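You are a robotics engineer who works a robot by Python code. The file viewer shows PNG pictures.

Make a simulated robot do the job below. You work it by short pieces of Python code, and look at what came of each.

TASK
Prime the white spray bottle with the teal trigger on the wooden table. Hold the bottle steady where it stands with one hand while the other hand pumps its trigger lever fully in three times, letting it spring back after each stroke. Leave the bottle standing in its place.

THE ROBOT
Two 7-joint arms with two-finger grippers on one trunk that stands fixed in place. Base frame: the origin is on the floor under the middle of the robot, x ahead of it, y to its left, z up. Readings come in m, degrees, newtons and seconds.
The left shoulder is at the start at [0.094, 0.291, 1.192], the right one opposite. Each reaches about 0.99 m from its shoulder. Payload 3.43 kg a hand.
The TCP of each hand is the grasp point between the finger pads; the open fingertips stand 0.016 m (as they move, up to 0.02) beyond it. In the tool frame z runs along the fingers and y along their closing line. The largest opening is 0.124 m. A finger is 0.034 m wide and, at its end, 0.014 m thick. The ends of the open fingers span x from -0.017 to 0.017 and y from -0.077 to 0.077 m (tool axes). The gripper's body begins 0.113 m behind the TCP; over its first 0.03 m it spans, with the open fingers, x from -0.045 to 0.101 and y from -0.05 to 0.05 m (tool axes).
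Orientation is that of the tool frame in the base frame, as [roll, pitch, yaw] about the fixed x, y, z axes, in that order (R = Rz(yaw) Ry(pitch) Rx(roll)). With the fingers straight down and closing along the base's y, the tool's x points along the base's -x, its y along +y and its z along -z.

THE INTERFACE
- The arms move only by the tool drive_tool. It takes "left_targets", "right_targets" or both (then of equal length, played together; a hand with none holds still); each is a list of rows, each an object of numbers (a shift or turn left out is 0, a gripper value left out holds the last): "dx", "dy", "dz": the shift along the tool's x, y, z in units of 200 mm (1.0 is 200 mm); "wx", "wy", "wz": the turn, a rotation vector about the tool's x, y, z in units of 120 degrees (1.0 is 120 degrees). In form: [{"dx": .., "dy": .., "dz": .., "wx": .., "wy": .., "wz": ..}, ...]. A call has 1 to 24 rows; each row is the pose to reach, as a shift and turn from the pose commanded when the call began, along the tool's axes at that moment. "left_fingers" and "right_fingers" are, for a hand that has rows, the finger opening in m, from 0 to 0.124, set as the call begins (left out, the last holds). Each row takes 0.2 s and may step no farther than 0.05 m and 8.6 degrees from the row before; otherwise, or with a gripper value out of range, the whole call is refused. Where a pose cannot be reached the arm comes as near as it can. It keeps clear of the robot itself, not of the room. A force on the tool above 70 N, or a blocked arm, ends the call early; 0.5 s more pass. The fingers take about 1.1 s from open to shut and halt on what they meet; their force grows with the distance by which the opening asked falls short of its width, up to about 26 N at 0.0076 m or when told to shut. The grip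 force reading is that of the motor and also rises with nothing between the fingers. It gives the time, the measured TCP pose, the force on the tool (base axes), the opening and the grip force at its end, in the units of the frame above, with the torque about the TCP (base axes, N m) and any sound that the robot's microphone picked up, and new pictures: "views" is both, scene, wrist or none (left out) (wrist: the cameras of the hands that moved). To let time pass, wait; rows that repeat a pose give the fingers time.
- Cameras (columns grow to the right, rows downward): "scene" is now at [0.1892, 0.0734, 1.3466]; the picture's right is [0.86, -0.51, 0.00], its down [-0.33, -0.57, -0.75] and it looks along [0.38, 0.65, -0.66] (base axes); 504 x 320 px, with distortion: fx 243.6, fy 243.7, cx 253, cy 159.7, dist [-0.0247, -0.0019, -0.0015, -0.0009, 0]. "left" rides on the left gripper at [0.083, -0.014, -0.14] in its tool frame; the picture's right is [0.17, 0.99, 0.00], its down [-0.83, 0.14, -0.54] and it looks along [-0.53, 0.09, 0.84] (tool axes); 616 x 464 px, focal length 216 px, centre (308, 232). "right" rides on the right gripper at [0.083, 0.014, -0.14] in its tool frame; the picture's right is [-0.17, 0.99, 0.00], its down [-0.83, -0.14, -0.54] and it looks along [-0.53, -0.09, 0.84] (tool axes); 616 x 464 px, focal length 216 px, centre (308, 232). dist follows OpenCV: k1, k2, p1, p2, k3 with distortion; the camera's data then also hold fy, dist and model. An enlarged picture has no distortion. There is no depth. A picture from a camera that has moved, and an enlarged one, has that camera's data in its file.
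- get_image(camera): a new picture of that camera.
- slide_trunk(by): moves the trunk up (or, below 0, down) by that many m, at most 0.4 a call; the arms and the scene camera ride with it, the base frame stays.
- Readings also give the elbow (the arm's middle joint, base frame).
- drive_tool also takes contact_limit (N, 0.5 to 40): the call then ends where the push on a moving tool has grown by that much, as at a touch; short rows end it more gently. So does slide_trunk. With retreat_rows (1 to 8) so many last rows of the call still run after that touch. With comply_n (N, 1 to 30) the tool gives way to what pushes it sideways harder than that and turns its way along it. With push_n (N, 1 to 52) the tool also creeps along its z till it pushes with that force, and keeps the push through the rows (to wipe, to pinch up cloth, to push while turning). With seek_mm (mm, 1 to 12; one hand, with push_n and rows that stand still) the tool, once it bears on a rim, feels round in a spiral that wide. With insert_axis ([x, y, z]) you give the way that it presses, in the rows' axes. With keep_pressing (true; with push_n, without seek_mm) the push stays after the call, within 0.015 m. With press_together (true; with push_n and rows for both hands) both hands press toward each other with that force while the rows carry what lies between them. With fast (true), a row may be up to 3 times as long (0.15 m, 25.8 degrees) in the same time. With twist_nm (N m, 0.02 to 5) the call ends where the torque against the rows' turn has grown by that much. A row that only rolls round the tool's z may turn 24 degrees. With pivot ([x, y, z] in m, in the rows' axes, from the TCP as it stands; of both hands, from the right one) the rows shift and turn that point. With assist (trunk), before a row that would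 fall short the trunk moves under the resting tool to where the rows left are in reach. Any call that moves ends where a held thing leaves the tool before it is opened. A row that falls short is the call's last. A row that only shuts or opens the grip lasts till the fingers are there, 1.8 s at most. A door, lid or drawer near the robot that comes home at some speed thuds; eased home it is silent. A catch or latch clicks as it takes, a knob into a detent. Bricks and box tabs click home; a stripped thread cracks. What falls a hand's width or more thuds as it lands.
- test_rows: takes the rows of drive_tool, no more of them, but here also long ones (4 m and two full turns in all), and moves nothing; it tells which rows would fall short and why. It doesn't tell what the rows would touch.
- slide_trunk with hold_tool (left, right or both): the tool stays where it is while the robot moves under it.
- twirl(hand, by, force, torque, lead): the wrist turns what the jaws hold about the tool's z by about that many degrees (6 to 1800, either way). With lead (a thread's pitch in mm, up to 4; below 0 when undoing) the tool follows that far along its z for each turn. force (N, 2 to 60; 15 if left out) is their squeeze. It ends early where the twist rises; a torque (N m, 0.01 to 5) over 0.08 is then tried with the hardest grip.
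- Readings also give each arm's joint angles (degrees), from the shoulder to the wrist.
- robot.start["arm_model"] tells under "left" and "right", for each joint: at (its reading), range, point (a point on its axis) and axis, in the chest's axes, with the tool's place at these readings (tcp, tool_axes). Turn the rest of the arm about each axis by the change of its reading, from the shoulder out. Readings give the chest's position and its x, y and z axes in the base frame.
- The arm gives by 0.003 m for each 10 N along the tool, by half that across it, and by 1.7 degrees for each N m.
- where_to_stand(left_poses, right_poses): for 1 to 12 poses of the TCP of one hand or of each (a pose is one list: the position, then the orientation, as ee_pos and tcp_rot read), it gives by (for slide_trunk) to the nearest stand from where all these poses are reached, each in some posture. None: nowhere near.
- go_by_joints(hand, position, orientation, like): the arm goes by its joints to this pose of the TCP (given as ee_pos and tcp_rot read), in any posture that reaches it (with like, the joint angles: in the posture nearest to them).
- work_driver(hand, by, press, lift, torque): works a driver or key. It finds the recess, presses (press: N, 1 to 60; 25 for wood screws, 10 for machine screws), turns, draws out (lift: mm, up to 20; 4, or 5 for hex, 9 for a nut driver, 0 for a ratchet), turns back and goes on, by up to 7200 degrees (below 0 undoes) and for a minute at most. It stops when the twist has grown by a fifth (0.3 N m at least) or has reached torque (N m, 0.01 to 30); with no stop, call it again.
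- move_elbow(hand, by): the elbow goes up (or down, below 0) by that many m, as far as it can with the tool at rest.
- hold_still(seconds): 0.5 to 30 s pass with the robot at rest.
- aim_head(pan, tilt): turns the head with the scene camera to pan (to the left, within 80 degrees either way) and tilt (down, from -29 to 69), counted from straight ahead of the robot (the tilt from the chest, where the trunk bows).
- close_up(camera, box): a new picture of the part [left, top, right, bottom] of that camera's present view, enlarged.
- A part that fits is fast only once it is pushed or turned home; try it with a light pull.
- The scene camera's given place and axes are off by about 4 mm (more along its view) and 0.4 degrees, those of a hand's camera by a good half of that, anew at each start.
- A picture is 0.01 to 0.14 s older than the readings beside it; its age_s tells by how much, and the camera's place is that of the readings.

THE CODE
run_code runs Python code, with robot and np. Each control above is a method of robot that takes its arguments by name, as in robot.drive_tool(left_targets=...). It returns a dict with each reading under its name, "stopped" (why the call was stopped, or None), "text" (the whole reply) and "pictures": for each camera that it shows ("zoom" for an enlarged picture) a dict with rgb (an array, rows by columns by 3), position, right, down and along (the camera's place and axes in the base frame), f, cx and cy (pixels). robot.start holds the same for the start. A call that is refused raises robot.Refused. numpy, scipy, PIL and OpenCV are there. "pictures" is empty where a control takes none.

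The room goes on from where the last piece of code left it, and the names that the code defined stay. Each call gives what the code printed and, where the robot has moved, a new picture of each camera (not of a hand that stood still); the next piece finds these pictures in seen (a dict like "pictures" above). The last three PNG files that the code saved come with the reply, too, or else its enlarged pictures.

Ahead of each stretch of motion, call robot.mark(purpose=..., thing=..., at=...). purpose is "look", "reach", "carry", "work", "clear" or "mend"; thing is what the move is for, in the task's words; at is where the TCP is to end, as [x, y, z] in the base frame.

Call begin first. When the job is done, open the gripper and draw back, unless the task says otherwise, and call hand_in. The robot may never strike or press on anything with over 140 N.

Request:
begin()

```text
The code runs in /workdir/runs/start0.
t: 0.0
left_ee_pos: [0.4496, 0.5494, 0.955]
left_tcp_rot: [-179.9, -0.1, 179.9]
left_contact_force: [0.6, -0.2, -0.1]
left_torque: [0.04, -0.02, -0.01]
left_finger_gap: 0.1242
left_grip_force: 0.0
left_joint angles: [13.2, 117.9, 12.3, 114.2, -69.5, 19.5, 125.8]
left_elbow: [0.189, 0.6247, 1.3548]
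right_ee_pos: [0.4249, 0.0818, 0.9878]
right_tcp_rot: [-179.9, -0.1, -180.0]
right_contact_force: [-0.1, 0.1, 0.2]
right_torque: [-0.01, 0.0, 0.01]
right_finger_gap: 0.1238
right_grip_force: 0.1
right_joint angles: [152.4, -9.1, -98.4, 99.8, -71.9, 25.7, -159.1]
right_elbow: [0.4274, -0.1981, 1.3701]
trunk travel left (down, up): [-0.345, 0.246]
chest position: [0.0782, 0.0012, 1.2038]
chest axes: [[0.8329, 0.0003, -0.5534], [-0.0004, 1.0, 0.0], [0.5534, 0.0002, 0.8329]]
head pan, tilt: [59.5, 41.3]
at 0 s; pictures: scene, right, left
```

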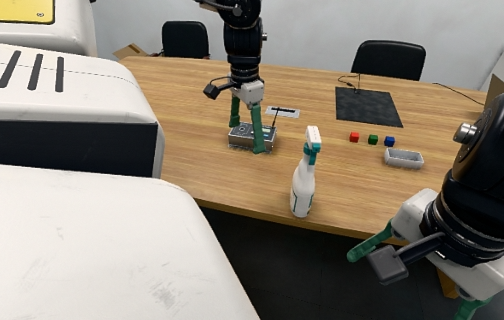

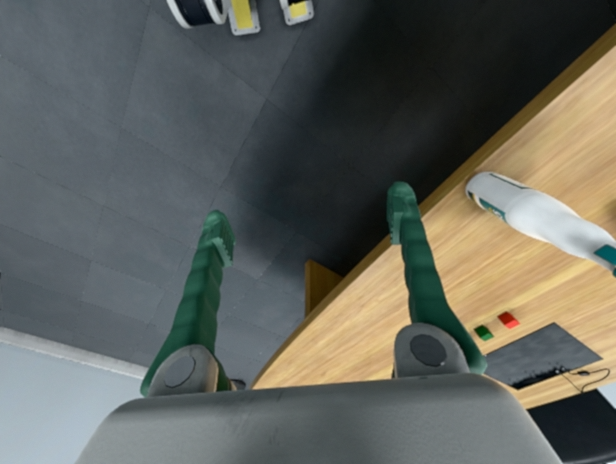

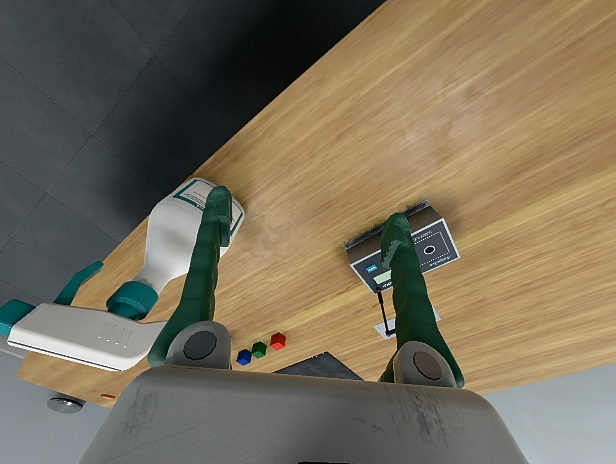

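```python
from PIL import Image
import json
S=robot.start
print(S.keys())
for k,p in S['pictures'].items():
    print(k,{a:(np.round(b,4).tolist() if not isinstance(b,str) else b) for a,b in p.items() if a!='rgb'})
print(S['arm_model'])
z1=robot.close_up(camera='scene',box=[260,115,360,225])
print(z1['text'])
z2=robot.close_up(camera='left',box=[0,170,260,390])
z3=robot.close_up(camera='right',box=[450,150,616,300])
for z in (z1,z2,z3):
    p=z['pictures']['zoom'];print(p['rgb'].shape,{a:b for a,b in p.items() if a!='rgb'})
```

```text
dict_keys(['stopped', 'text', 't', 'left_ee_pos', 'left_tcp_rot', 'left_contact_force', 'left_torque', 'left_finger_gap', 'left_grip_force', 'left_joint angles', 'left_elbow', 'right_ee_pos', 'right_tcp_rot', 'right_contact_force', 'right_torque', 'right_finger_gap', 'right_grip_force', 'right_joint angles', 'right_elbow', 'trunk travel left (down, up)', 'chest position', 'chest axes', 'head pan, tilt', 'pictures', 'arm_model'])
scene {'position': [0.1892, 0.0734, 1.3466], 'right': [0.862, -0.5068, 0.0], 'down': [-0.3344, -0.5688, -0.7514], 'along': [0.3808, 0.6477, -0.6599], 'f': 243.6, 'cx': 253.0, 'cy': 159.7, 'fy': 243.7, 'dist': [-0.0247, -0.0019, -0.0015, -0.0009, 0.0], 'model': 'radial', 'age_s': 0.106}
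right {'position': [0.3426, 0.096, 1.1279], 'right': [0.1656, 0.9862, -0.0019], 'down': [0.8311, -0.1386, 0.5388], 'along': [0.531, -0.0908, -0.8425], 'f': 215.9, 'cx': 308.0, 'cy': 232.0, 'age_s': 0.1}
left {'position': [0.3656, 0.5367, 1.0959], 'right': [-0.1652, 0.9862, -0.0017], 'down': [0.8303, 0.14, 0.5393], 'along': [0.5321, 0.0877, -0.8421], 'f': 215.9, 'cx': 308.0, 'cy': 232.0, 'age_s': 0.092}
{'left': {'at': [13.19, 117.95, 12.32, 114.21, -69.53, 19.47, 125.82], 'range': [[-66.0, 170.0], [-23.0, 147.0], [-147.0, 147.0], [2.0, 144.0], [-84.0, 84.0], [-115.0, 115.0], [-172.0, 172.0]], 'point': [[0.02, 0.216, 0.0], [0.02, 0.291, 0.0], [0.0077, 0.3929, 0.0527], [0.008, 0.6277, 0.1886], [0.2566, 0.5276, 0.2578], [0.3115, 0.5493, 0.2035], [0.342, 0.5493, 0.1577]], 'axis': [[0.0, -1.0, 0.0], [0.9736, 0.0, 0.2282], [0.1069, -0.8834, -0.4563], [0.4048, 0.4578, -0.7916], [-0.2748, -0.7647, -0.5828], [-0.6755, 0.5849, -0.4489], [-0.5535, 0.0, 0.8328]], 'slides': [False, False, False, False, False, False, False], 'tcp': [0.4471, 0.5493, -0.0006], 'tool_axes': [[-0.8328, -0.0004, -0.5535], [-0.0003, 1.0, -0.0002], [0.5535, 0.0, -0.8328]]}, 'right': {'at': [152.37, -9.11, -98.36, 99.85, -71.85, 25.7, -159.05], 'range': [[-66.0, 170.0], [-23.0, 147.0], [-147.0, 147.0], [2.0, 144.0], [-84.0, 84.0], [-115.0, 115.0], [-172.0, 172.0]], 'point': [[0.02, -0.2161, 0.0], [0.02, -0.291, 0.0], [0.0729, -0.2727, 0.101], [0.198, -0.1987, 0.33], [0.2065, 0.0689, 0.2596], [0.2736, 0.0813, 0.2173], [0.304, 0.0813, 0.1715]], 'axis': [[0.0, -1.0, 0.0], [0.886, 0.0, -0.4637], [0.4578, 0.1583, 0.8748], [-0.8873, 0.1436, 0.4384], [0.4607, 0.3231, 0.8267], [-0.2981, 0.9336, -0.1987], [0.5535, -0.0006, -0.8329]], 'slides': [False, False, False, False, False, False, False], 'tcp': [0.4092, 0.0812,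 0.0132], 'tool_axes': [[-0.8329, -0.0009, -0.5535], [-0.0004, 1.0, -0.001], [0.5535, -0.0006, -0.8329]]}}
2.88 times; it has an f, cx and cy of its own
(319, 504, 3) {'position': array([0.1892, 0.0734, 1.3466]), 'right': array([ 0.862 , -0.5068,  0.    ]), 'down': array([-0.3344, -0.5688, -0.7514]), 'along': array([ 0.3808,  0.6477, -0.6599]), 'f': 701.3, 'cx': 86.3, 'cy': 129.1, 'age_s': 0.106}
(464, 616, 3) {'position': array([0.3656, 0.5367, 1.0959]), 'right': array([-0.1652,  0.9862, -0.0017]), 'down': array([0.8303, 0.14  , 0.5393]), 'along': array([ 0.5321,  0.0877, -0.8421]), 'f': 455.3, 'cx': 649.6, 'cy': 130.8, 'age_s': 0.092}
(464, 616, 3) {'position': array([0.3426, 0.096 , 1.1279]), 'right': array([ 0.1656,  0.9862, -0.0019]), 'down': array([ 0.8311, -0.1386,  0.5388]), 'along': array([ 0.531 , -0.0908, -0.8425]), 'f': 667.8, 'cx': -336.7, 'cy': 253.7, 'age_s': 0.1}
at 0 s; pictures: 002_zoom.png, 003_zoom.png, 004_zoom.png
```

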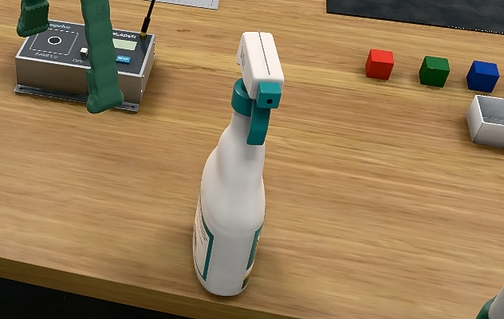

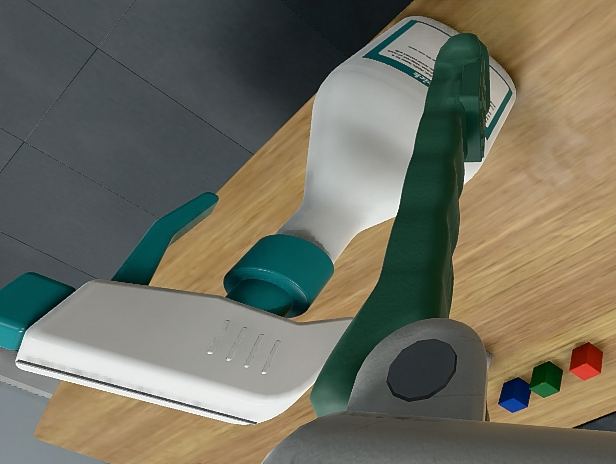

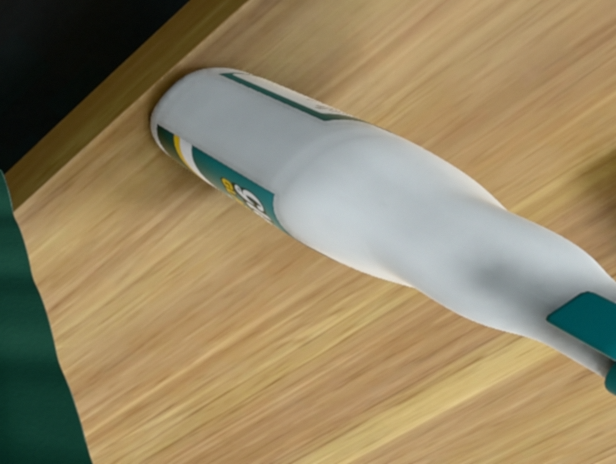

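```python
z4=robot.close_up(camera='scene',box=[275,118,359,172])
z5=robot.close_up(camera='left',box=[0,250,170,378])
z6=robot.close_up(camera='scene',box=[262,168,346,222])
for z in (z4,z5,z6):
    p=z['pictures']['zoom'];print(p['rgb'].shape,{a:b for a,b in p.items() if a!='rgb'})
for i,z in enumerate((z4,z5,z6)):
    im=Image.fromarray(z['pictures']['zoom']['rgb']); im.resize((im.width*2,im.height*2),Image.LANCZOS).save(f'a{i}.png')
```

```text
(319, 504, 3) {'position': array([0.1892, 0.0734, 1.3466]), 'right': array([ 0.862 , -0.5068,  0.    ]), 'down': array([-0.3344, -0.5688, -0.7514]), 'along': array([ 0.3808,  0.6477, -0.6599]), 'f': 1431.4, 'cx': -126.2, 'cy': 245.9, 'age_s': 0.106}
(464, 616, 3) {'position': array([0.3656, 0.5367, 1.0959]), 'right': array([-0.1652,  0.9862, -0.0017]), 'down': array([0.8303, 0.14  , 0.5393]), 'along': array([ 0.5321,  0.0877, -0.8421]), 'f': 782.3, 'cx': 1116.0, 'cy': -65.1, 'age_s': 0.092}
(319, 504, 3) {'position': array([0.1892, 0.0734, 1.3466]), 'right': array([ 0.862 , -0.5068,  0.    ]), 'down': array([-0.3344, -0.5688, -0.7514]), 'along': array([ 0.3808,  0.6477, -0.6599]), 'f': 1426.9, 'cx': -48.7, 'cy': -48.7, 'age_s': 0.106}
at 0 s; pictures: a0.png, a1.png, a2.png
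```

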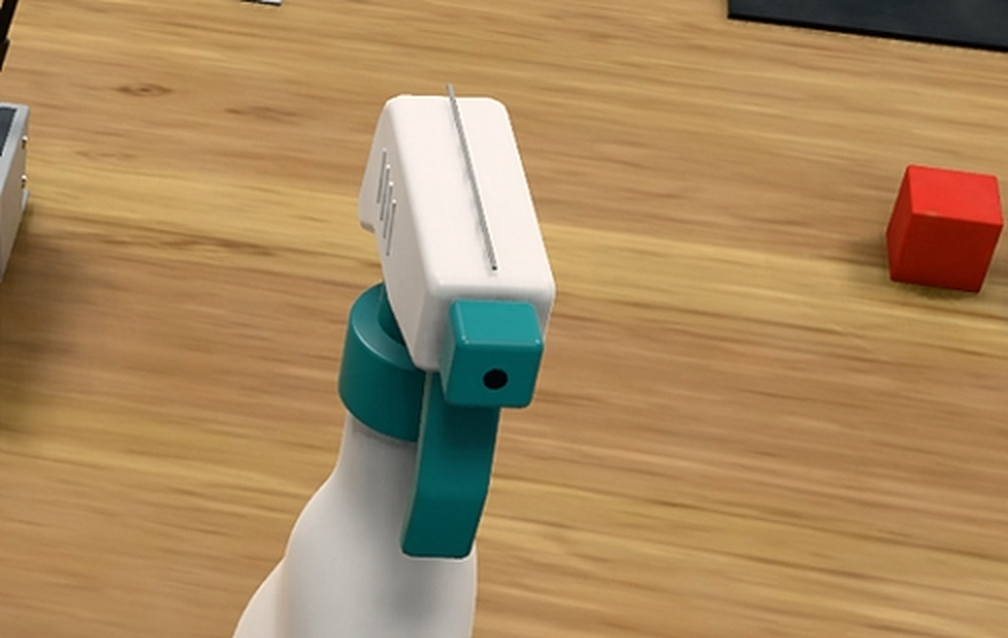

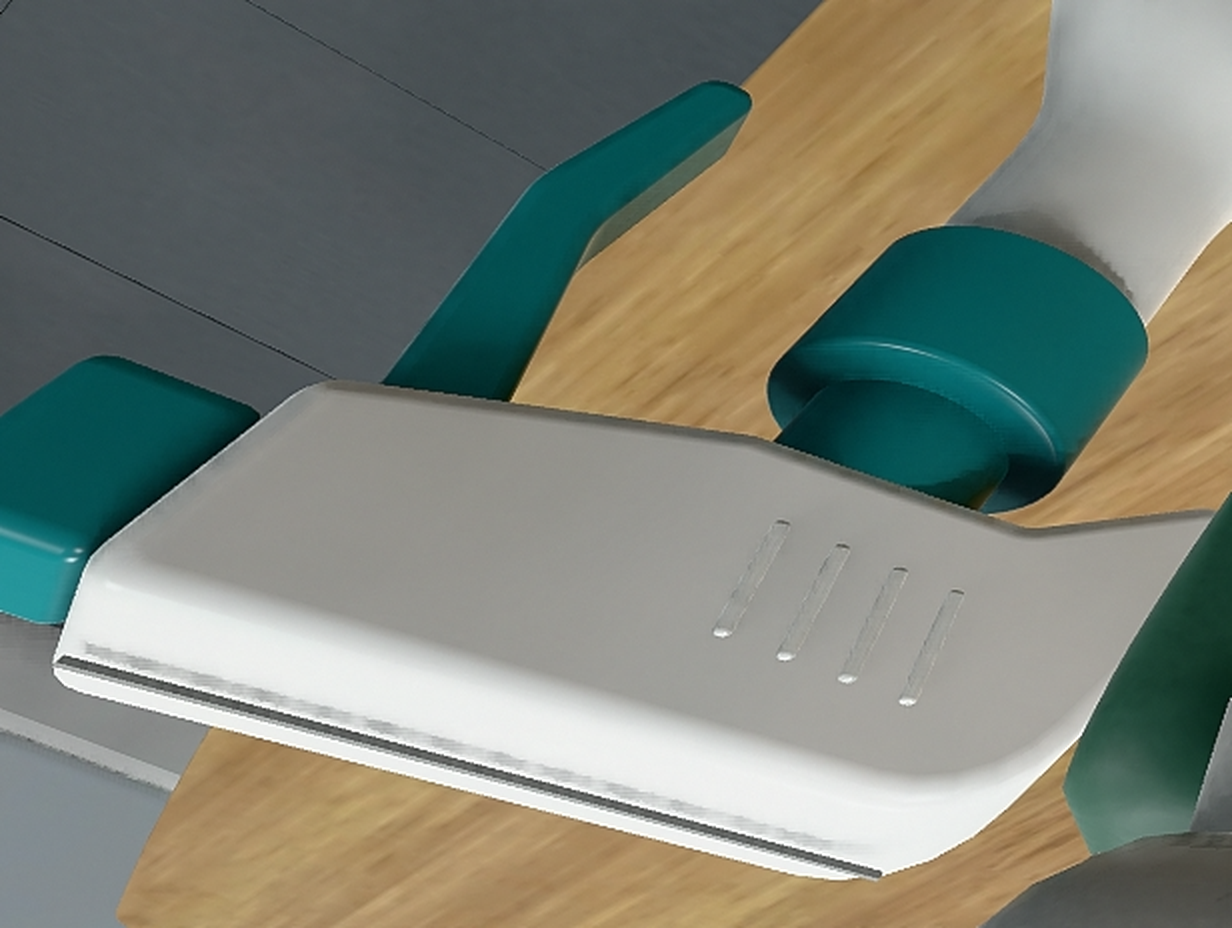

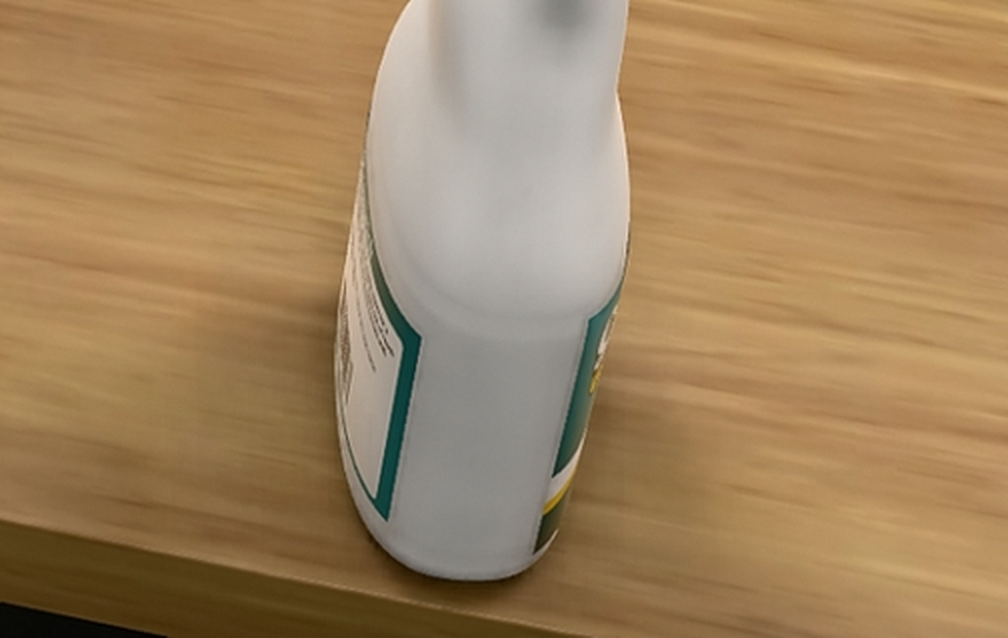

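```python
def P(z): return z['pictures']['zoom']
def ray(p,u,v,s=1):
    if s!=1: u=(u+.5)/s-.5; v=(v+.5)/s-.5
    d=np.array(p['right'])*(u-p['cx'])/p['f']+np.array(p['down'])*(v-p['cy'])/p['f']+np.array(p['along'])
    return np.array(p['position'],float),d/np.linalg.norm(d)
def tri(*rs):
    A=np.zeros((3,3));b=np.zeros(3)
    for o,d in rs:
        M=np.eye(3)-np.outer(d,d);A+=M;b+=M@o
    x=np.linalg.solve(A,b)
    return np.round(x,4),[round(float(np.linalg.norm(np.cross(x-o,d))),4) for o,d in rs]
def proj(p,x):
    x=np.array(x)-p['position'];z=x@p['along']
    return np.stack([x@p['right']/z*p['f']+p['cx'],x@p['down']/z*p['f']+p['cy']],-1)
A,B,C=P(z4),P(z5),P(z6)
print('seam front',tri(ray(A,494,268,2),ray(B,60,660,2)))
print('seam back',tri(ray(A,450,87,2),ray(B,880,875,2)))
print('trig tip left corner',tri(ray(A,403,553,2),ray(B,712,82,2)))
print('trig knee left',tri(ray(A,415,497,2),ray(B,535,183,2)))
print('rib1 top',tri(ray(A,395,200,2),ray(B,720,634,2)))
print('rib1 bot',tri(ray(A,388,254,2),ray(B,783,522,2)))
print('rib4 top',tri(ray(A,385,151,2),ray(B,907,702,2)))
R3=P(z3);L2=P(z2)
print('label L top corner',tri(ray(C,422,336,2),ray(R3,326,121)))
print('label L bot corner',tri(ray(C,388,522,2),ray(R3,219,74)))
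print('label R top corner',tri(ray(C,588,319,2),ray(R3,274,193)))
print('label R bot corner',tri(ray(C,533,555,2),ray(R3,157,125)))
print('label L top corner',tri(ray(C,422,336,2),ray(R3,326,121),ray(L2,362,57)))
print('label L bot corner',tri(ray(C,388,522,2),ray(R3,219,74),ray(L2,413,20)))
print('trig tip L',tri(ray(A,403,553,2),ray(B,712,82,2),ray(R3,585,292)))
print('trig tip R',tri(ray(A,470,556,2),ray(R3,547,318)))
Z1=P(z1)
print('red cube top',tri(ray(Z1,381,55),ray(L2,588,365)))
```

```text
seam front (array([0.5267, 0.3737, 1.0215]), [0.0029, 0.0029])
seam back (array([0.5637, 0.4278, 1.0183]), [0.0033, 0.0033])
trig tip left corner (array([0.5197, 0.3755, 0.952 ]), [0.0022, 0.0022])
trig knee left (array([0.5174, 0.3728, 0.971 ]), [0.0014, 0.0014])
rib1 top (array([0.5384, 0.4131, 1.0084]), [0.0031, 0.0031])
rib1 bot (array([0.5369, 0.411 , 0.997 ]), [0.003, 0.003])
rib4 top (array([0.5484, 0.4278, 1.0082]), [0.003, 0.003])
label L top corner (array([0.5128, 0.3869, 0.8275]), [0.0025, 0.0025])
label L bot corner (array([0.5123, 0.3858, 0.7569]), [0.0027, 0.0027])
label R top corner (array([0.5437, 0.3664, 0.8362]), [0.0024, 0.0024])
label R bot corner (array([0.5433, 0.3648, 0.7471]), [0.0023, 0.0023])
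label L top corner (array([0.5074, 0.3803, 0.8356]), [0.0033, 0.0024, 0.001])
label L bot corner (array([0.5079, 0.3805, 0.7648]), [0.0031, 0.0026, 0.0007])
trig tip L (array([0.5204, 0.3748, 0.9503]), [0.0032, 0.0016, 0.0019])
trig tip R (array([0.5365, 0.3735, 0.9456]), [0.0022, 0.0022])
red cube top (array([0.9445, 0.5542, 0.7728]), [0.0087, 0.0087])
at 0 s; pictures: none, as the robot has not moved
```

```python
import cv2
n=np.array([-0.562,-0.827,0]);n/=np.linalg.norm(n)
l=np.array([n[1],-n[0],0]);up=np.array([0,0,1.])
print(l)
c0=np.array([0.552,0.412,0])
for nm,x in dict(sf=[0.5267,0.3737,1.0215],sb=[0.5637,0.4278,1.0183],tl=[0.5204,0.3748,0.95],tr=[0.5365,0.3735,0.9456],LL=[0.5074,0.3803,0.8356],LL2=[0.5128,0.3869,0.8275],LR=[0.5437,0.3664,0.8362],rib=[0.5384,0.4131,1.0084]).items():
    d=np.array(x)-c0;print(nm,round(d@n,4),round(d@l,4))
def rect(p,c0,off=0,s=(-0.08,0.09),zr=(0.73,1.04),k=3000,name='r.png'):
    ss=np.arange(s[0],s[1],1/k);zz=np.arange(zr[1],zr[0],-1/k)
    X=c0+off*l+ss[None,:,None]*n+zz[:,None,None]*up
    uv=proj(p,X).astype(np.float32)
    im=cv2.remap(p['rgb'],uv[...,0],uv[...,1],cv2.INTER_CUBIC).copy()
    ov=im.copy()
    for a in np.arange(np.ceil(s[0]*100),s[1]*100):
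        x=int((a/100-s[0])*k);cv2.line(ov,(x,0),(x,im.shape[0]),(255,0,0),1);cv2.putText(im,str(int(a)),(x+2,12),0,0.4,(255,255,0),1);cv2.putText(ov,str(int(a)),(x+2,12),0,0.4,(255,255,0),1)
    for a in np.arange(np.ceil(zr[0]*100),zr[1]*100):
        y=int((zr[1]-a/100)*k);cv2.line(ov,(0,y),(im.shape[1],y),(255,0,0),1);cv2.putText(im,str(int(a)),(2,y-2),0,0.4,(255,255,0),1);cv2.putText(ov,str(int(a)),(2,y-2),0,0.4,(255,255,0),1)
    im=cv2.addWeighted(im,.7,ov,.3,0)
    Image.fromarray(im).save(name)
rect(L2,c0,name='r0.png')
rect(B,c0,off=0.006,zr=(0.9,1.04),k=6000,name='r1.png')
im=Image.fromarray(S['pictures']['scene']['rgb']);im.resize((1260,800),Image.LANCZOS).save('r2.png')
```

```text
[-0.82709388  0.5620638   0.        ]
sf 0.0459 -0.0006
sb -0.0196 -0.0008
tl 0.0485 0.0052
tr 0.0406 -0.0088
LL 0.0513 0.0191
LL2 0.0428 0.0183
LR 0.0424 -0.0188
rib 0.0067 0.0119
at 0 s; pictures: r0.png, r1.png, r2.png
```

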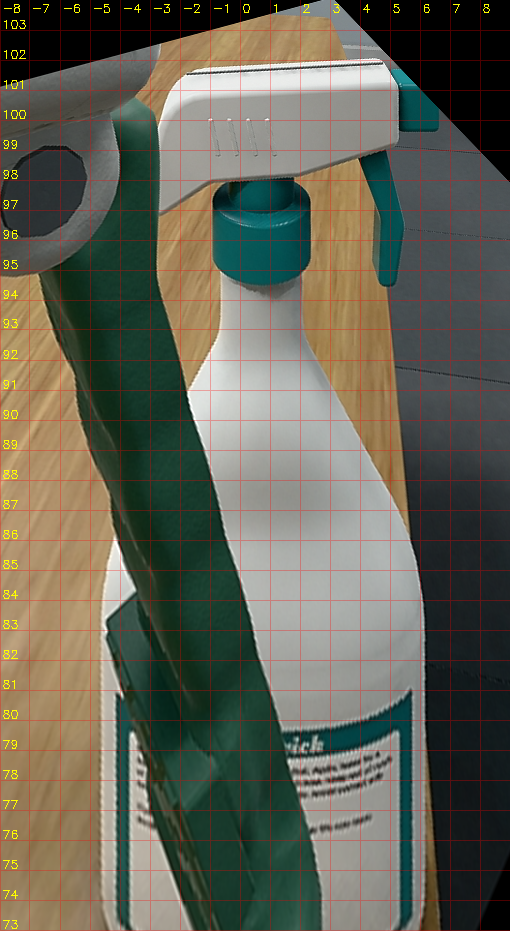

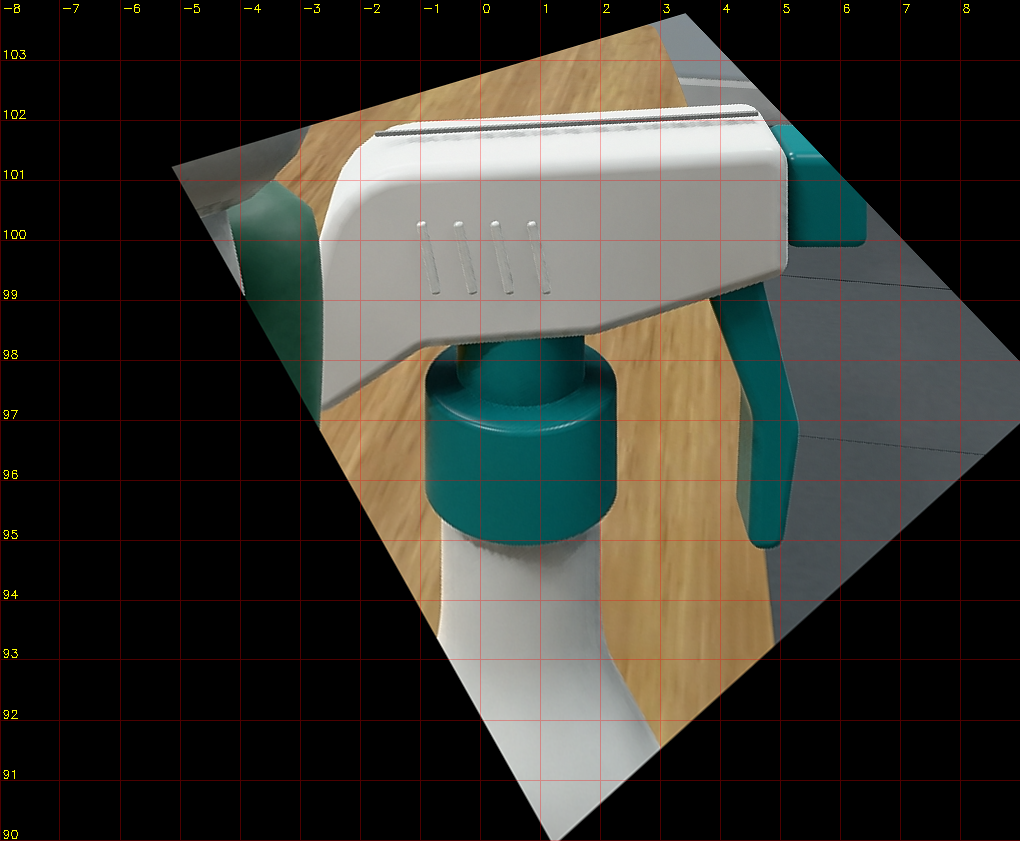

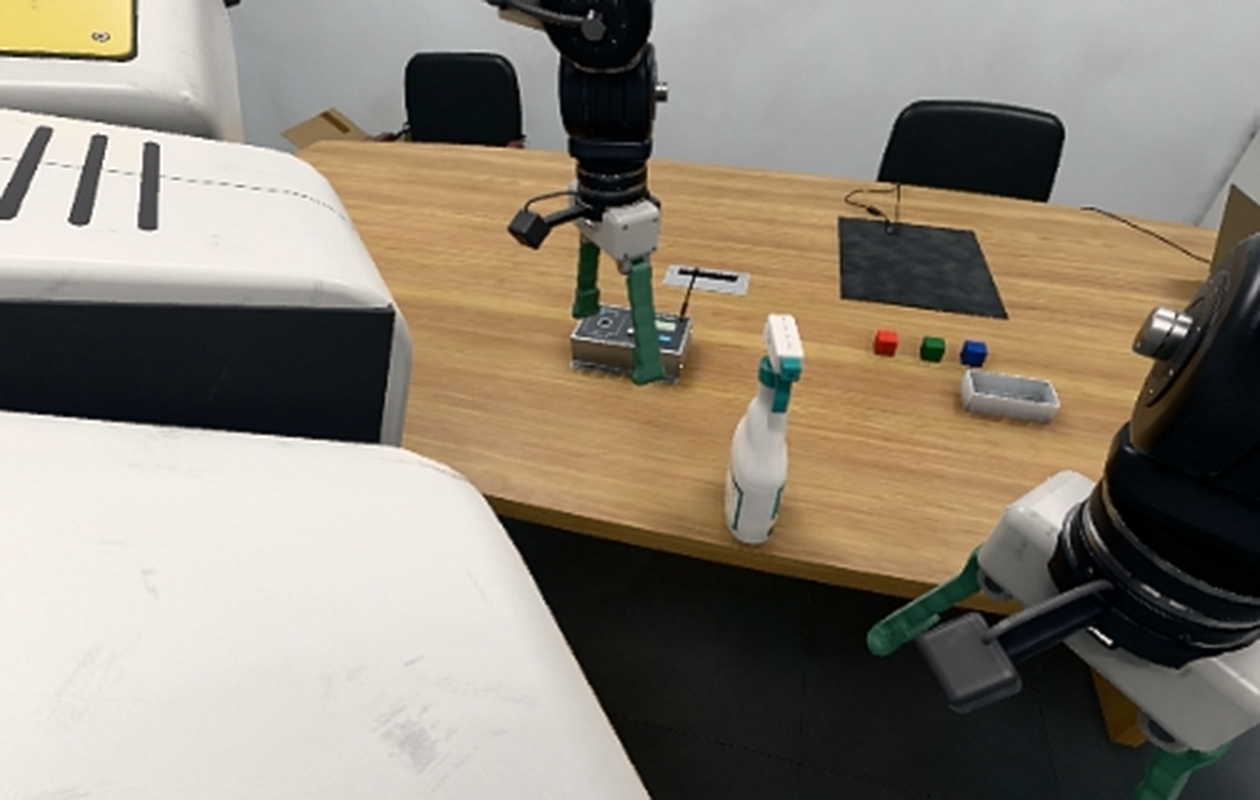

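```python
from scipy.spatial.transform import Rotation as Rot, Slerp
c=c0+0.0065*n;print(c)
def rect2(p,c,a,s=(-0.08,0.08),zr=(0.70,1.04),k=2500):
    ss=np.arange(s[0],s[1],1/k);zz=np.arange(zr[1],zr[0],-1/k)
    X=c+ss[None,:,None]*a+zz[:,None,None]*up
    uv=proj(p,X).astype(np.float32)
    im=cv2.remap(p['rgb'],uv[...,0],uv[...,1],cv2.INTER_CUBIC).copy()
    ov=im.copy()
    for q in np.arange(np.ceil(s[0]*100),s[1]*100):
        x=int((q/100-s[0])*k);cv2.line(ov,(x,0),(x,im.shape[0]),(255,0,0),1)
        for t in(im,ov):cv2.putText(t,str(int(q)),(x+2,12),0,0.4,(255,255,0),1)
    for q in np.arange(np.ceil(zr[0]*100),zr[1]*100):
        y=int((zr[1]-q/100)*k);cv2.line(ov,(0,y),(im.shape[1],y),(255,0,0),1)
        for t in(im,ov):cv2.putText(t,str(int(q)),(2,y-2),0,0.4,(255,255,0),1)
    return cv2.addWeighted(im,.7,ov,.3,0)
Image.fromarray(np.hstack([rect2(R3,c,l),rect2(Z1,c,l)])).save('r0.png')
def onz(r,z): o,d=r; return o+d*(z-o[2])/d[2]
def sl(x): d=np.array(x)-c; return np.round([d@n,d@l,x[2]],4)
PR,PL=S['pictures']['right'],S['pictures']['left']
for uv in [(612,42),(440,203),(330,305)]: print('edge R',sl(onz(ray(PR,*uv),0.745)))
for uv in [(385,2),(220,150),(60,290)]: print('edge L',sl(onz(ray(PL,*uv),0.745)))
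for uv in [(343,245),(428,200)]: print('device',sl(onz(ray(PL,*uv),0.745)))
def frame(zdir,pitch):
    a=np.radians(pitch);z=zdir*np.cos(a)-up*np.sin(a);x=-up*np.cos(a)-zdir*np.sin(a)
    return Rot.from_matrix(np.stack([x,np.cross(z,x),z],1))
def W(s,ll,z): return c+s*n+ll*l+z*up
cmd={h:(np.array(S[h+'_ee_pos']),Rot.from_euler('xyz',S[h+'_tcp_rot'],degrees=True)) for h in('left','right')}
def rows(h,poses):
    p0,R0=cmd[h];out=[]
    for p,R in poses:
        d=R0.inv().apply(p-p0)/0.2;w=(R0.inv()*R).as_rotvec(degrees=True)/120
        out.append(dict(zip(('dx','dy','dz','wx','wy','wz'),map(float,[*d,*w]))))
    return out
def path(h,p1,R1,N,ease=0.5):
    p0,R0=cmd[h];sp=Slerp([0,1],Rot.concatenate([R0,R1]))
    t=np.arange(1,N+1)/N;t=np.clip((1-ease)*t+ease*(3*t*t-2*t**3),0,1)
    return [(p0+(p1-p0)*a,sp(a)) for a in t]
for pl,pr in[(0,20),(10,25)]:
    RL=frame(-l,pl);RR=frame(-n,pr)
    gL=W(0.012,0,0.942);gR=W(0,0,0.81)
    preL=gL-0.07*RL.apply([0,0,1]);preR=gR-0.11*RR.apply([0,0,1])
    print(RL.as_euler('xyz',degrees=True),RR.as_euler('xyz',degrees=True))
    print(robot.test_rows(left_targets=rows('left',path('left',preL,RL,16)+[(gL,RL)]),right_targets=rows('right',path('right',preR,RR,16)+[(gR,RR)]))['text'])
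```

```text
[0.54834659 0.40662389 0.        ]
edge R [0.0264 0.2193 0.745 ]
edge R [ 0.0667 -0.0597  0.745 ]
edge R [ 0.1203 -0.414   0.745 ]
edge L [-0.0071  0.3489  0.745 ]
edge L [0.0435 0.0762 0.745 ]
edge L [ 0.1477 -0.456   0.745 ]
device [-0.2318  0.0876  0.745 ]
device [-0.2661  0.2559  0.745 ]
[34.19864361 90.          0.        ] [ 180.           70.         -124.19864361]
right hand would fall short: row 3, 4, 5, 6, 7, 8, 9, 10, 11, 12, 13, 14, 15, 16, 17 (row 3: the arm would meet the robot's body; short by 0.006 m and 2.0 degrees; the last pose is in reach with the trunk moved by -0.05 m; with assist the robot looks for a place from which the rows are in reach)
[180.          80.         145.80135639] [ 180.           65.         -124.19864361]
right hand would fall short: row 3, 4, 5, 6, 7, 8, 9, 10, 11, 12, 13, 14, 15, 16, 17 (row 3: the arm would meet the robot's body; short by 0.008 m and 2.0 degrees; the last pose is in reach with the trunk moved by -0.15 m; with assist the robot looks for a place from which the rows are in reach)
at 0 s; pictures: scene, r0.png
```

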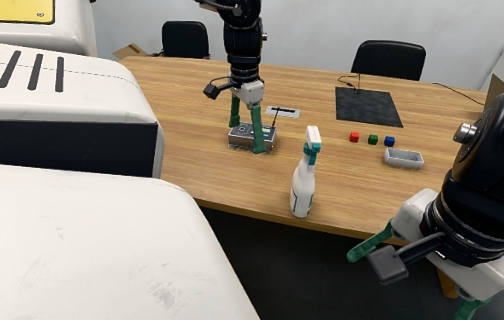

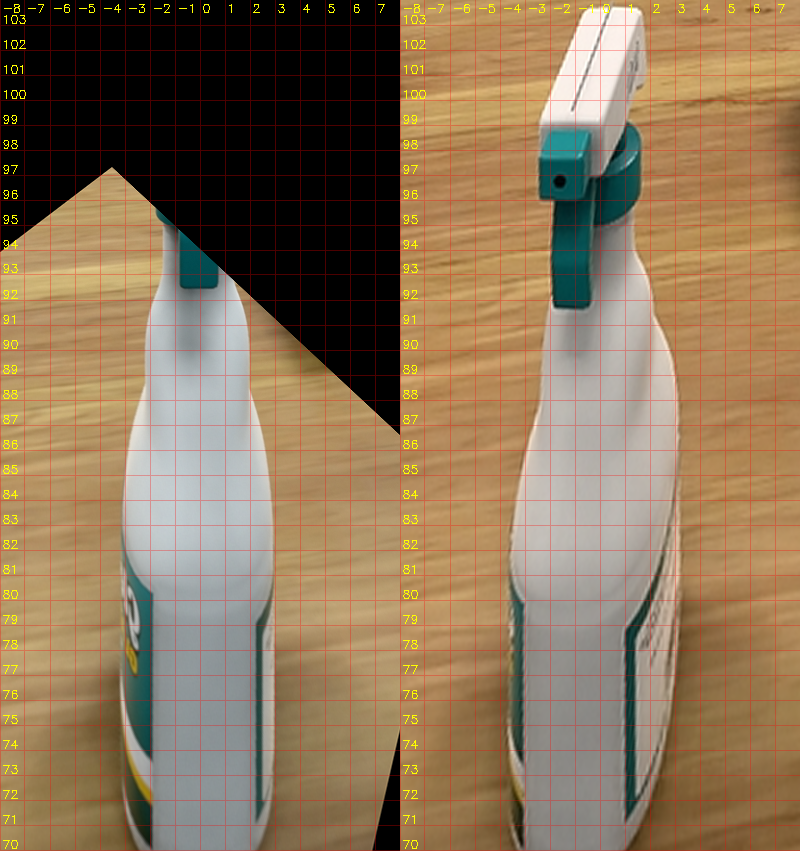

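```python
import warnings;warnings.filterwarnings('ignore')
def pose6(p,R): return [float(v) for v in [*p,*R.as_euler('xyz',degrees=True)]]
RL=frame(-l,3);gL=W(0.012,0,0.942)
for pr in (10,20,30,40):
  for z in (0.81,0.83):
    for yaw in (0,10):
        zd=Rot.from_euler('z',yaw,degrees=True).apply(-n)
        RR=frame(zd,pr);gR=W(0.0,-0.002,z);preR=gR-0.09*RR.apply([0,0,1])
        r=robot.where_to_stand(left_poses=[pose6(gL+0.07*l,RL),pose6(gL,RL)],right_poses=[pose6(preR,RR),pose6(gR,RR)])
        t=robot.test_rows(right_targets=rows('right',path('right',preR,RR,16)+[(gR,RR)]))['text']
        print(pr,z,yaw,r['text'],'|',t)
```

```text
10 0.81 0 by: None | right hand would fall short: row 3, 4, 5, 6, 7, 8, 9, 10, 11, 12, 13, 14, 15, 16, 17 (row 3: the arm would meet the robot's body; short by 0.008 m and 2.0 degrees; the last pose is in reach with the trunk moved by -0.15 m; with assist the robot looks for a place from which the rows are in reach)
10 0.81 10 by: -0.2 | right hand would fall short: row 6, 7, 8, 9, 10, 11, 12, 13, 14, 15, 16, 17 (row 6: the arm would meet the robot's body; short by 0.007 m and 2.0 degrees; another posture of the arm reaches the last pose; with assist the robot looks for a place from which the rows are in reach)
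10 0.83 0 by: None | right hand would fall short: row 3, 4, 5, 6, 7, 8, 9, 10, 11, 12, 13, 14, 15, 16, 17 (row 3: the arm would meet the robot's body; short by 0.005 m and 2.0 degrees; the last pose is in reach with the trunk moved by -0.15 m; with assist the robot looks for a place from which the rows are in reach)
10 0.83 10 by: -0.2 | right hand would fall short: row 5, 7, 8, 9, 10, 11, 12, 13, 14, 15, 16, 17 (row 5: the arm would meet the robot's body; short by 0.02 m and 6.0 degrees; another posture of the arm reaches the last pose; with assist the robot looks for a place from which the rows are in reach)
20 0.81 0 by: None | right hand would fall short: row 3, 4, 5, 6, 7, 8, 9, 10, 11, 12, 13, 14, 15, 16, 17 (row 3: the arm would meet the robot's body; short by 0.011 m and 3.0 degrees; the last pose is in reach with the trunk moved by -0.05 m; with assist the robot looks for a place from which the rows are in reach)
20 0.81 10 by: -0.2 | right hand would fall short: row 4, 5, 6, 7, 8, 9, 10, 11, 12, 13, 14, 15, 16, 17 (row 4: the arm would meet the robot's body; short by 0.01 m and 3.0 degrees; another posture of the arm reaches the last pose; with assist the robot looks for a place from which the rows are in reach)
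20 0.83 0 by: None | right hand would fall short: row 3, 4, 5, 6, 7, 8, 9, 10, 11, 12, 13, 14, 15, 16, 17 (row 3: the arm would meet the robot's body; short by 0.009 m and 2.0 degrees; no clear posture reaches the last pose from here; it does with the tool turned by [3.0, 4.0, 14.0] degrees about the base axes; with assist the robot looks for a place from which the rows are in reach)
20 0.83 10 by: -0.1 | right hand would fall short: row 4, 5, 6, 7, 8, 9, 10, 11, 12, 13, 14, 15, 16, 17 (row 4: the arm would meet the robot's body; short by 0.007 m and 2.0 degrees; another posture of the arm reaches the last pose; with assist the robot looks for a place from which the rows are in reach)
30 0.81 0 by: None | right hand would fall short: row 3, 4, 5, 6, 7, 8, 9, 10, 11, 12, 13, 14, 15, 16, 17 (row 3: the arm would meet the robot's body; short by 0.014 m and 4.0 degrees; no clear posture reaches the last pose from here; it does with the tool turned by [4.0, 6.0, 13.0] degrees about the base axes; with assist the robot looks for a place from which the rows are in reach)
30 0.81 10 by: None | right hand would fall short: row 3, 4, 5, 6, 7, 8, 9, 10, 11, 12, 13, 14, 15, 16, 17 (row 3: the arm would meet the robot's body; short by 0.007 m and 2.0 degrees; no clear posture reaches the last pose from here; it does with the tool turned by [12.0, 0.0, 9.0] degrees about the base axes; with assist the robot looks for a place from which the rows are in reach)
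30 0.83 0 by: None | right hand would fall short: row 3, 4, 5, 6, 7, 8, 9, 10, 11, 12, 13, 14, 15, 16, 17 (row 3: the arm would meet the robot's body; short by 0.013 m and 3.0 degrees; no clear posture reaches the last pose from here; it does with the tool turned by [4.0, 6.0, 13.0] degrees about the base axes; with assist the robot looks for a place from which the rows are in reach)
30 0.83 10 by: None | right hand would fall short: row 4, 5, 6, 7, 8, 9, 10, 11, 12, 13, 14, 15, 16, 17 (row 4: the arm would meet the robot's body; short by 0.019 m and 6.0 degrees; no clear posture reaches the last pose from here; it does with the tool turned by [12.0, 0.0, 9.0] degrees about the base axes; with assist the robot looks for a place from which the rows are in reach)
40 0.81 0 by: None | right hand would fall short: row 3, 4, 5, 6, 7, 8, 9, 10, 11, 12, 13, 14, 15, 16, 17 (row 3: the arm would meet the robot's body; short by 0.018 m and 4.0 degrees; no clear posture reaches the last pose from here; with assist the robot looks for a place from which the rows are in reach)
40 0.81 10 by: None | right hand would fall short: row 3, 4, 5, 6, 7, 8, 9, 10, 11, 12, 13, 14, 15, 16, 17 (row 3: the arm would meet the robot's body; short by 0.014 m and 4.0 degrees; no clear posture reaches the last pose from here; it does with the tool turned by [12.0, 2.0, 8.0] degrees about the base axes; with assist the robot looks for a place from which the rows are in reach)
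40 0.83 0 by: None | right hand would fall short: row 3, 4, 5, 6, 7, 8, 9, 10, 11, 12, 13, 14, 15, 16, 17 (row 3: the arm would meet the robot's body; short by 0.017 m and 4.0 degrees; no clear posture reaches the last pose from here; it does with the tool turned by [13.0, 0.0, 8.0] degrees about the base axes; with assist the robot looks for a place from which the rows are in reach)
40 0.83 10 by: None | right hand would fall short: row 3, 4, 5, 6, 7, 8, 9, 10, 11, 12, 13, 14, 15, 16, 17 (row 3: the arm would meet the robot's body; short by 0.012 m and 3.0 degrees; no clear posture reaches the last pose from here; it does with the tool turned by [12.0, 2.0, 8.0] degrees about the base axes; with assist the robot looks for a place from which the rows are in reach)
at 0 s; pictures: scene
```

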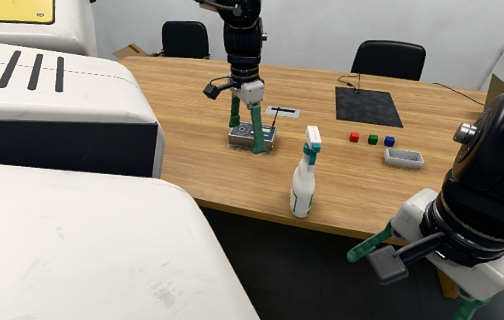

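```python
print('A: right holds')
for z in (0.82,0.89):
  for s0 in (0.0,0.015):
    for pr in (0,10,20):
      out=[]
      for yaw in (0,5,10,15,20):
        zd=Rot.from_euler('z',yaw,degrees=True).apply(-n)
        RR=frame(zd,pr+.1);gR=W(s0,-0.002,z);preR=gR-(0.08-s0)*RR.apply([0,0,1])
        r=robot.where_to_stand(right_poses=[pose6(preR,RR),pose6(gR,RR)])
        r2=robot.where_to_stand(right_poses=[pose6(gR,RR)])
        out.append((yaw,r['by'],r2['by']))
      print(z,s0,pr,out)
print('B: right pushes')
for pr in (-10,0,10,20):
    out=[]
    for yaw in (0,10,20,30):
        zd=Rot.from_euler('z',yaw,degrees=True).apply(-n)
        RR=frame(zd,pr+.1);gR=W(0.035,-0.002,0.955);preR=W(0.085,-0.002,0.955)
        r=robot.where_to_stand(right_poses=[pose6(preR,RR),pose6(gR,RR)])
        out.append((yaw,r['by']))
    print(pr,out)
```

```text
A: right holds
0.82 0.0 0 [(0, None, None), (5, -0.2, -0.2), (10, -0.2, -0.2), (15, -0.2, -0.2), (20, -0.2, -0.2)]
0.82 0.0 10 [(0, None, None), (5, -0.2, -0.2), (10, -0.2, -0.2), (15, -0.2, -0.2), (20, -0.2, -0.2)]
0.82 0.0 20 [(0, None, None), (5, -0.2, -0.2), (10, -0.2, -0.2), (15, -0.2, -0.2), (20, -0.2, -0.2)]
0.82 0.015 0 [(0, -0.1, -0.1), (5, -0.2, -0.2), (10, -0.2, -0.2), (15, -0.2, -0.2), (20, -0.2, -0.2)]
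0.82 0.015 10 [(0, None, None), (5, -0.2, -0.2), (10, -0.2, -0.2), (15, -0.2, -0.2), (20, -0.2, -0.2)]
0.82 0.015 20 [(0, None, None), (5, -0.2, -0.2), (10, -0.2, -0.2), (15, -0.2, -0.2), (20, -0.2, -0.2)]
0.89 0.0 0 [(0, 0.0, 0.0), (5, -0.2, -0.2), (10, -0.2, -0.2), (15, -0.2, -0.2), (20, -0.2, -0.2)]
0.89 0.0 10 [(0, -0.1, -0.1), (5, -0.1, -0.1), (10, -0.2, -0.2), (15, -0.2, -0.2), (20, -0.2, -0.2)]
0.89 0.0 20 [(0, None, None), (5, None, None), (10, -0.1, -0.1), (15, -0.1, -0.1), (20, -0.1, -0.1)]
0.89 0.015 0 [(0, 0.0, 0.0), (5, -0.1, -0.1), (10, -0.1, -0.2), (15, -0.2, -0.2), (20, -0.2, -0.2)]
0.89 0.015 10 [(0, -0.1, -0.1), (5, -0.1, -0.1), (10, -0.1, -0.1), (15, -0.1, -0.1), (20, -0.2, -0.2)]
0.89 0.015 20 [(0, 0.0, 0.0), (5, 0.0, 0.0), (10, -0.1, -0.1), (15, -0.1, -0.1), (20, -0.1, -0.1)]
B: right pushes
-10 [(0, -0.1), (10, -0.1), (20, -0.1), (30, -0.2)]
0 [(0, None), (10, -0.1), (20, -0.1), (30, -0.1)]
10 [(0, -0.1), (10, 0.0), (20, -0.1), (30, -0.1)]
20 [(0, 0.0), (10, 0.0), (20, -0.1), (30, -0.1)]
at 0 s; pictures: scene
```

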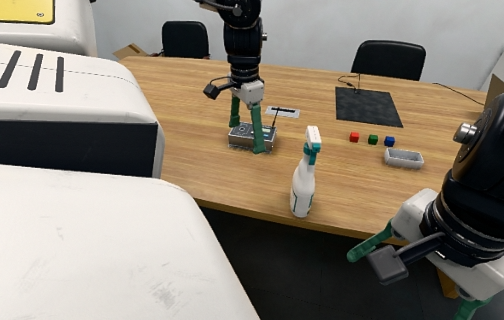

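```python
def bez(h,pm,p1,R1,N,ease=0.5,rp=1.0):
    p0,R0=cmd[h];sp=Slerp([0,1],Rot.concatenate([R0,R1]))
    t=np.arange(1,N+1)/N;t=np.clip((1-ease)*t+ease*(3*t*t-2*t**3),0,1)
    return [((1-a)**2*p0+2*a*(1-a)*pm+a*a*p1,sp(a**rp)) for a in t]
def wpath(h,p1,R1,N,bulge=np.zeros(3),ease=0.5,L=0.245):
    p0,R0=cmd[h];sp=Slerp([0,1],Rot.concatenate([R0,R1]))
    w0=p0-R0.apply([0,0,L]);w1=p1-R1.apply([0,0,L])
    t=np.arange(1,N+1)/N;t=np.clip((1-ease)*t+ease*(3*t*t-2*t**3),0,1)
    return [(w0+(w1-w0)*a+4*a*(1-a)*bulge+sp(a).apply([0,0,L]),sp(a)) for a in t]
for z in (0.82,0.84):
  for pr in (0,10,20):
    for yaw in (5,10,15):
        zd=Rot.from_euler('z',yaw,degrees=True).apply(-n)
        RR=frame(zd,pr+.1);gR=W(0.0,-0.002,z)-0.008*zd;preR=gR-0.08*RR.apply([0,0,1])
        t=robot.test_rows(right_targets=rows('right',wpath('right',preR,RR,16,np.array([0.03,0,0]))+[(gR,RR)]))['text']
        print(z,pr,yaw,t[:260])
```

```text
0.82 0 5 right hand would fall short: row 4, 5, 6, 7, 8, 9, 10, 11, 12, 13, 14, 15, 16, 17 (row 4: the arm would meet the robot's body; short by 0.007 m and 1.0 degrees; the last pose is in reach with the trunk moved by -0.05 m; with assist the robot looks for a place 
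0.82 0 10 right hand would fall short: row 4, 5, 6, 7, 8, 9, 10, 11, 12, 13, 14, 15, 16, 17 (row 4: the arm would meet the robot's body; short by 0.01 m and 2.0 degrees; another posture of the arm reaches the last pose; with assist the robot looks for a place from which
0.82 0 15 right hand would fall short: row 4, 5, 6, 7, 8, 9, 10, 11, 12, 13, 14, 15, 16, 17 (row 4: the arm would meet the robot's body; short by 0.017 m and 3.0 degrees; another posture of the arm reaches the last pose; with assist the robot looks for a place from whic
0.82 10 5 right hand would fall short: row 4, 5, 6, 7, 8, 9, 10, 11, 12, 13, 14, 15, 16, 17 (row 4: the arm would meet the robot's body; short by 0.006 m and 1.0 degrees; another posture of the arm reaches the last pose; with assist the robot looks for a place from whic
0.82 10 10 right hand would fall short: row 4, 5, 6, 7, 8, 9, 10, 11, 12, 13, 14, 15, 16, 17 (row 4: the arm would meet the robot's body; short by 0.01 m and 2.0 degrees; another posture of the arm reaches the last pose; with assist the robot looks for a place from which
0.82 10 15 right hand would fall short: row 4, 5, 6, 7, 8, 9, 10, 11, 12, 13, 14, 15, 16, 17 (row 4: the arm would meet the robot's body; short by 0.017 m and 4.0 degrees; another posture of the arm reaches the last pose; with assist the robot looks for a place from whic
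0.82 20 5 right hand would fall short: row 4, 5, 6, 7, 8, 9, 10, 11, 12, 13, 14, 15, 16, 17 (row 4: the arm would meet the robot's body; short by 0.008 m and 2.0 degrees; another posture of the arm reaches the last pose; with assist the robot looks for a place from whic
0.82 20 10 right hand would fall short: row 4, 5, 6, 7, 8, 9, 10, 11, 12, 13, 14, 15, 16, 17 (row 4: the arm would meet the robot's body; short by 0.013 m and 3.0 degrees; another posture of the arm reaches the last pose; with assist the robot looks for a place from whic
0.82 20 15 right hand would fall short: row 4, 5, 6, 7, 8, 9, 10, 11, 12, 13, 14, 15, 16, 17 (row 4: the arm would meet the robot's body; short by 0.019 m and 4.0 degrees; another posture of the arm reaches the last pose; with assist the robot looks for a place from whic
0.84 0 5 right hand would fall short: row 4, 5, 6, 7, 8, 9, 10, 11, 12, 13, 14, 15, 16, 17 (row 4: the arm would meet the robot's body; short by 0.011 m and 2.0 degrees; the last pose is in reach with the trunk moved by -0.05 m; with assist the robot looks for a place 
0.84 0 10 right hand would fall short: row 4, 5, 6, 7, 8, 9, 10, 11, 12, 13, 14, 15, 16, 17 (row 4: the arm would meet the robot's body; short by 0.008 m and 2.0 degrees; another posture of the arm reaches the last pose; with assist the robot looks for a place from whic
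0.84 0 15 right hand would fall short: row 4, 5, 6, 7, 8, 9, 10, 11, 12, 13, 14, 15, 16, 17 (row 4: the arm would meet the robot's body; short by 0.018 m and 4.0 degrees; another posture of the arm reaches the last pose; with assist the robot looks for a place from whic
0.84 10 5 right hand would fall short: row 5, 6, 7, 8, 9, 10, 11, 12, 13, 14, 15, 16, 17 (row 5: the arm would meet the robot's body; short by 0.033 m and 7.0 degrees; another posture of the arm reaches the last pose; with assist the robot looks for a place from which t
0.84 10 10 right hand would fall short: row 4, 5, 6, 7, 8, 9, 10, 11, 12, 13, 14, 15, 16, 17 (row 4: the arm would meet the robot's body; short by 0.009 m and 2.0 degrees; another posture of the arm reaches the last pose; with assist the robot looks for a place from whic
0.84 10 15 right hand would fall short: row 4, 5, 6, 7, 8, 9, 10, 11, 12, 13, 14, 15, 16, 17 (row 4: the arm would meet the robot's body; short by 0.015 m and 3.0 degrees; another posture of the arm reaches the last pose; with assist the robot looks for a place from whic
0.84 20 5 right hand would fall short: row 4, 5, 6, 7, 8, 9, 10, 11, 12, 13, 14, 15, 16, 17 (row 4: the arm would meet the robot's body; short by 0.006 m and 1.0 degrees; another posture of the arm reaches the last pose; with assist the robot looks for a place from whic
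0.84 20 10 right hand would fall short: row 4, 5, 6, 7, 8, 9, 10, 11, 12, 13, 14, 15, 16, 17 (row 4: the arm would meet the robot's body; short by 0.016 m and 3.0 degrees; another posture of the arm reaches the last pose; with assist the robot looks for a place from whic
0.84 20 15 right hand would fall short: row 4, 5, 6, 7, 8, 9, 10, 11, 12, 13, 14, 15, 16, 17 (row 4: the arm would meet the robot's body; short by 0.017 m and 4.0 degrees; another posture of the arm reaches the last pose; with assist the robot looks for a place from whic
at 0 s; pictures: scene
```

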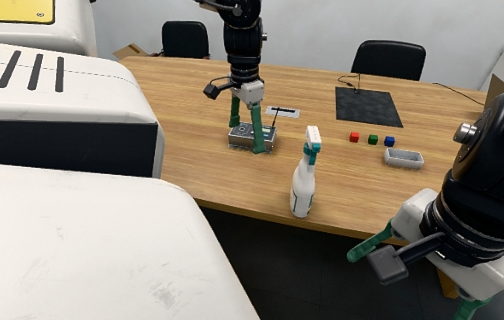

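```python
from scipy.optimize import least_squares
AM=S['arm_model']
chest=[np.array(S['chest position']),np.array(S['chest axes']).T]
def fk(h,q,ch=None):
    ch=ch or chest
    m=AM[h];R=np.eye(3);t=np.zeros(3);pts=[]
    for i in range(7):
        p=np.array(m['point'][i]);a=np.array(m['axis'][i]);a=a/np.linalg.norm(a)
        pts.append(R@p+t)
        Ri=Rot.from_rotvec(a*np.radians(q[i]-m['at'][i])).as_matrix()
        t=R@(p-Ri@p)+t;R=R@Ri
    tcp=R@np.array(m['tcp'])+t;T=R@np.array(m['tool_axes']).T
    return ch[0]+ch[1]@tcp,Rot.from_matrix(ch[1]@T),[ch[0]+ch[1]@p for p in pts]
for h in('left','right'):
    p,R,pts=fk(h,S[h+'_joint angles']);print(p,R.as_euler('xyz',degrees=True));print(np.round(pts,3))
```

```text
[0.4499893  0.55046423 0.95565069] [-1.79916510e+02  1.02330309e-02 -1.79951372e+02]
[[0.095 0.217 1.193]
 [0.095 0.292 1.193]
 [0.114 0.394 1.243]
 [0.189 0.629 1.356]
 [0.434 0.529 1.276]
 [0.45  0.551 1.201]
 [0.45  0.551 1.146]]
[0.42695589 0.08217744 0.98848155] [-1.79918185e+02  6.43365561e-02 -1.79969279e+02]
[[ 0.095 -0.215  1.193]
 [ 0.095 -0.29   1.193]
 [ 0.195 -0.271  1.248]
 [ 0.426 -0.197  1.369]
 [ 0.394  0.07   1.306]
 [ 0.427  0.082  1.234]
 [ 0.427  0.082  1.179]]
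at 0 s; pictures: none, as the robot has not moved
```

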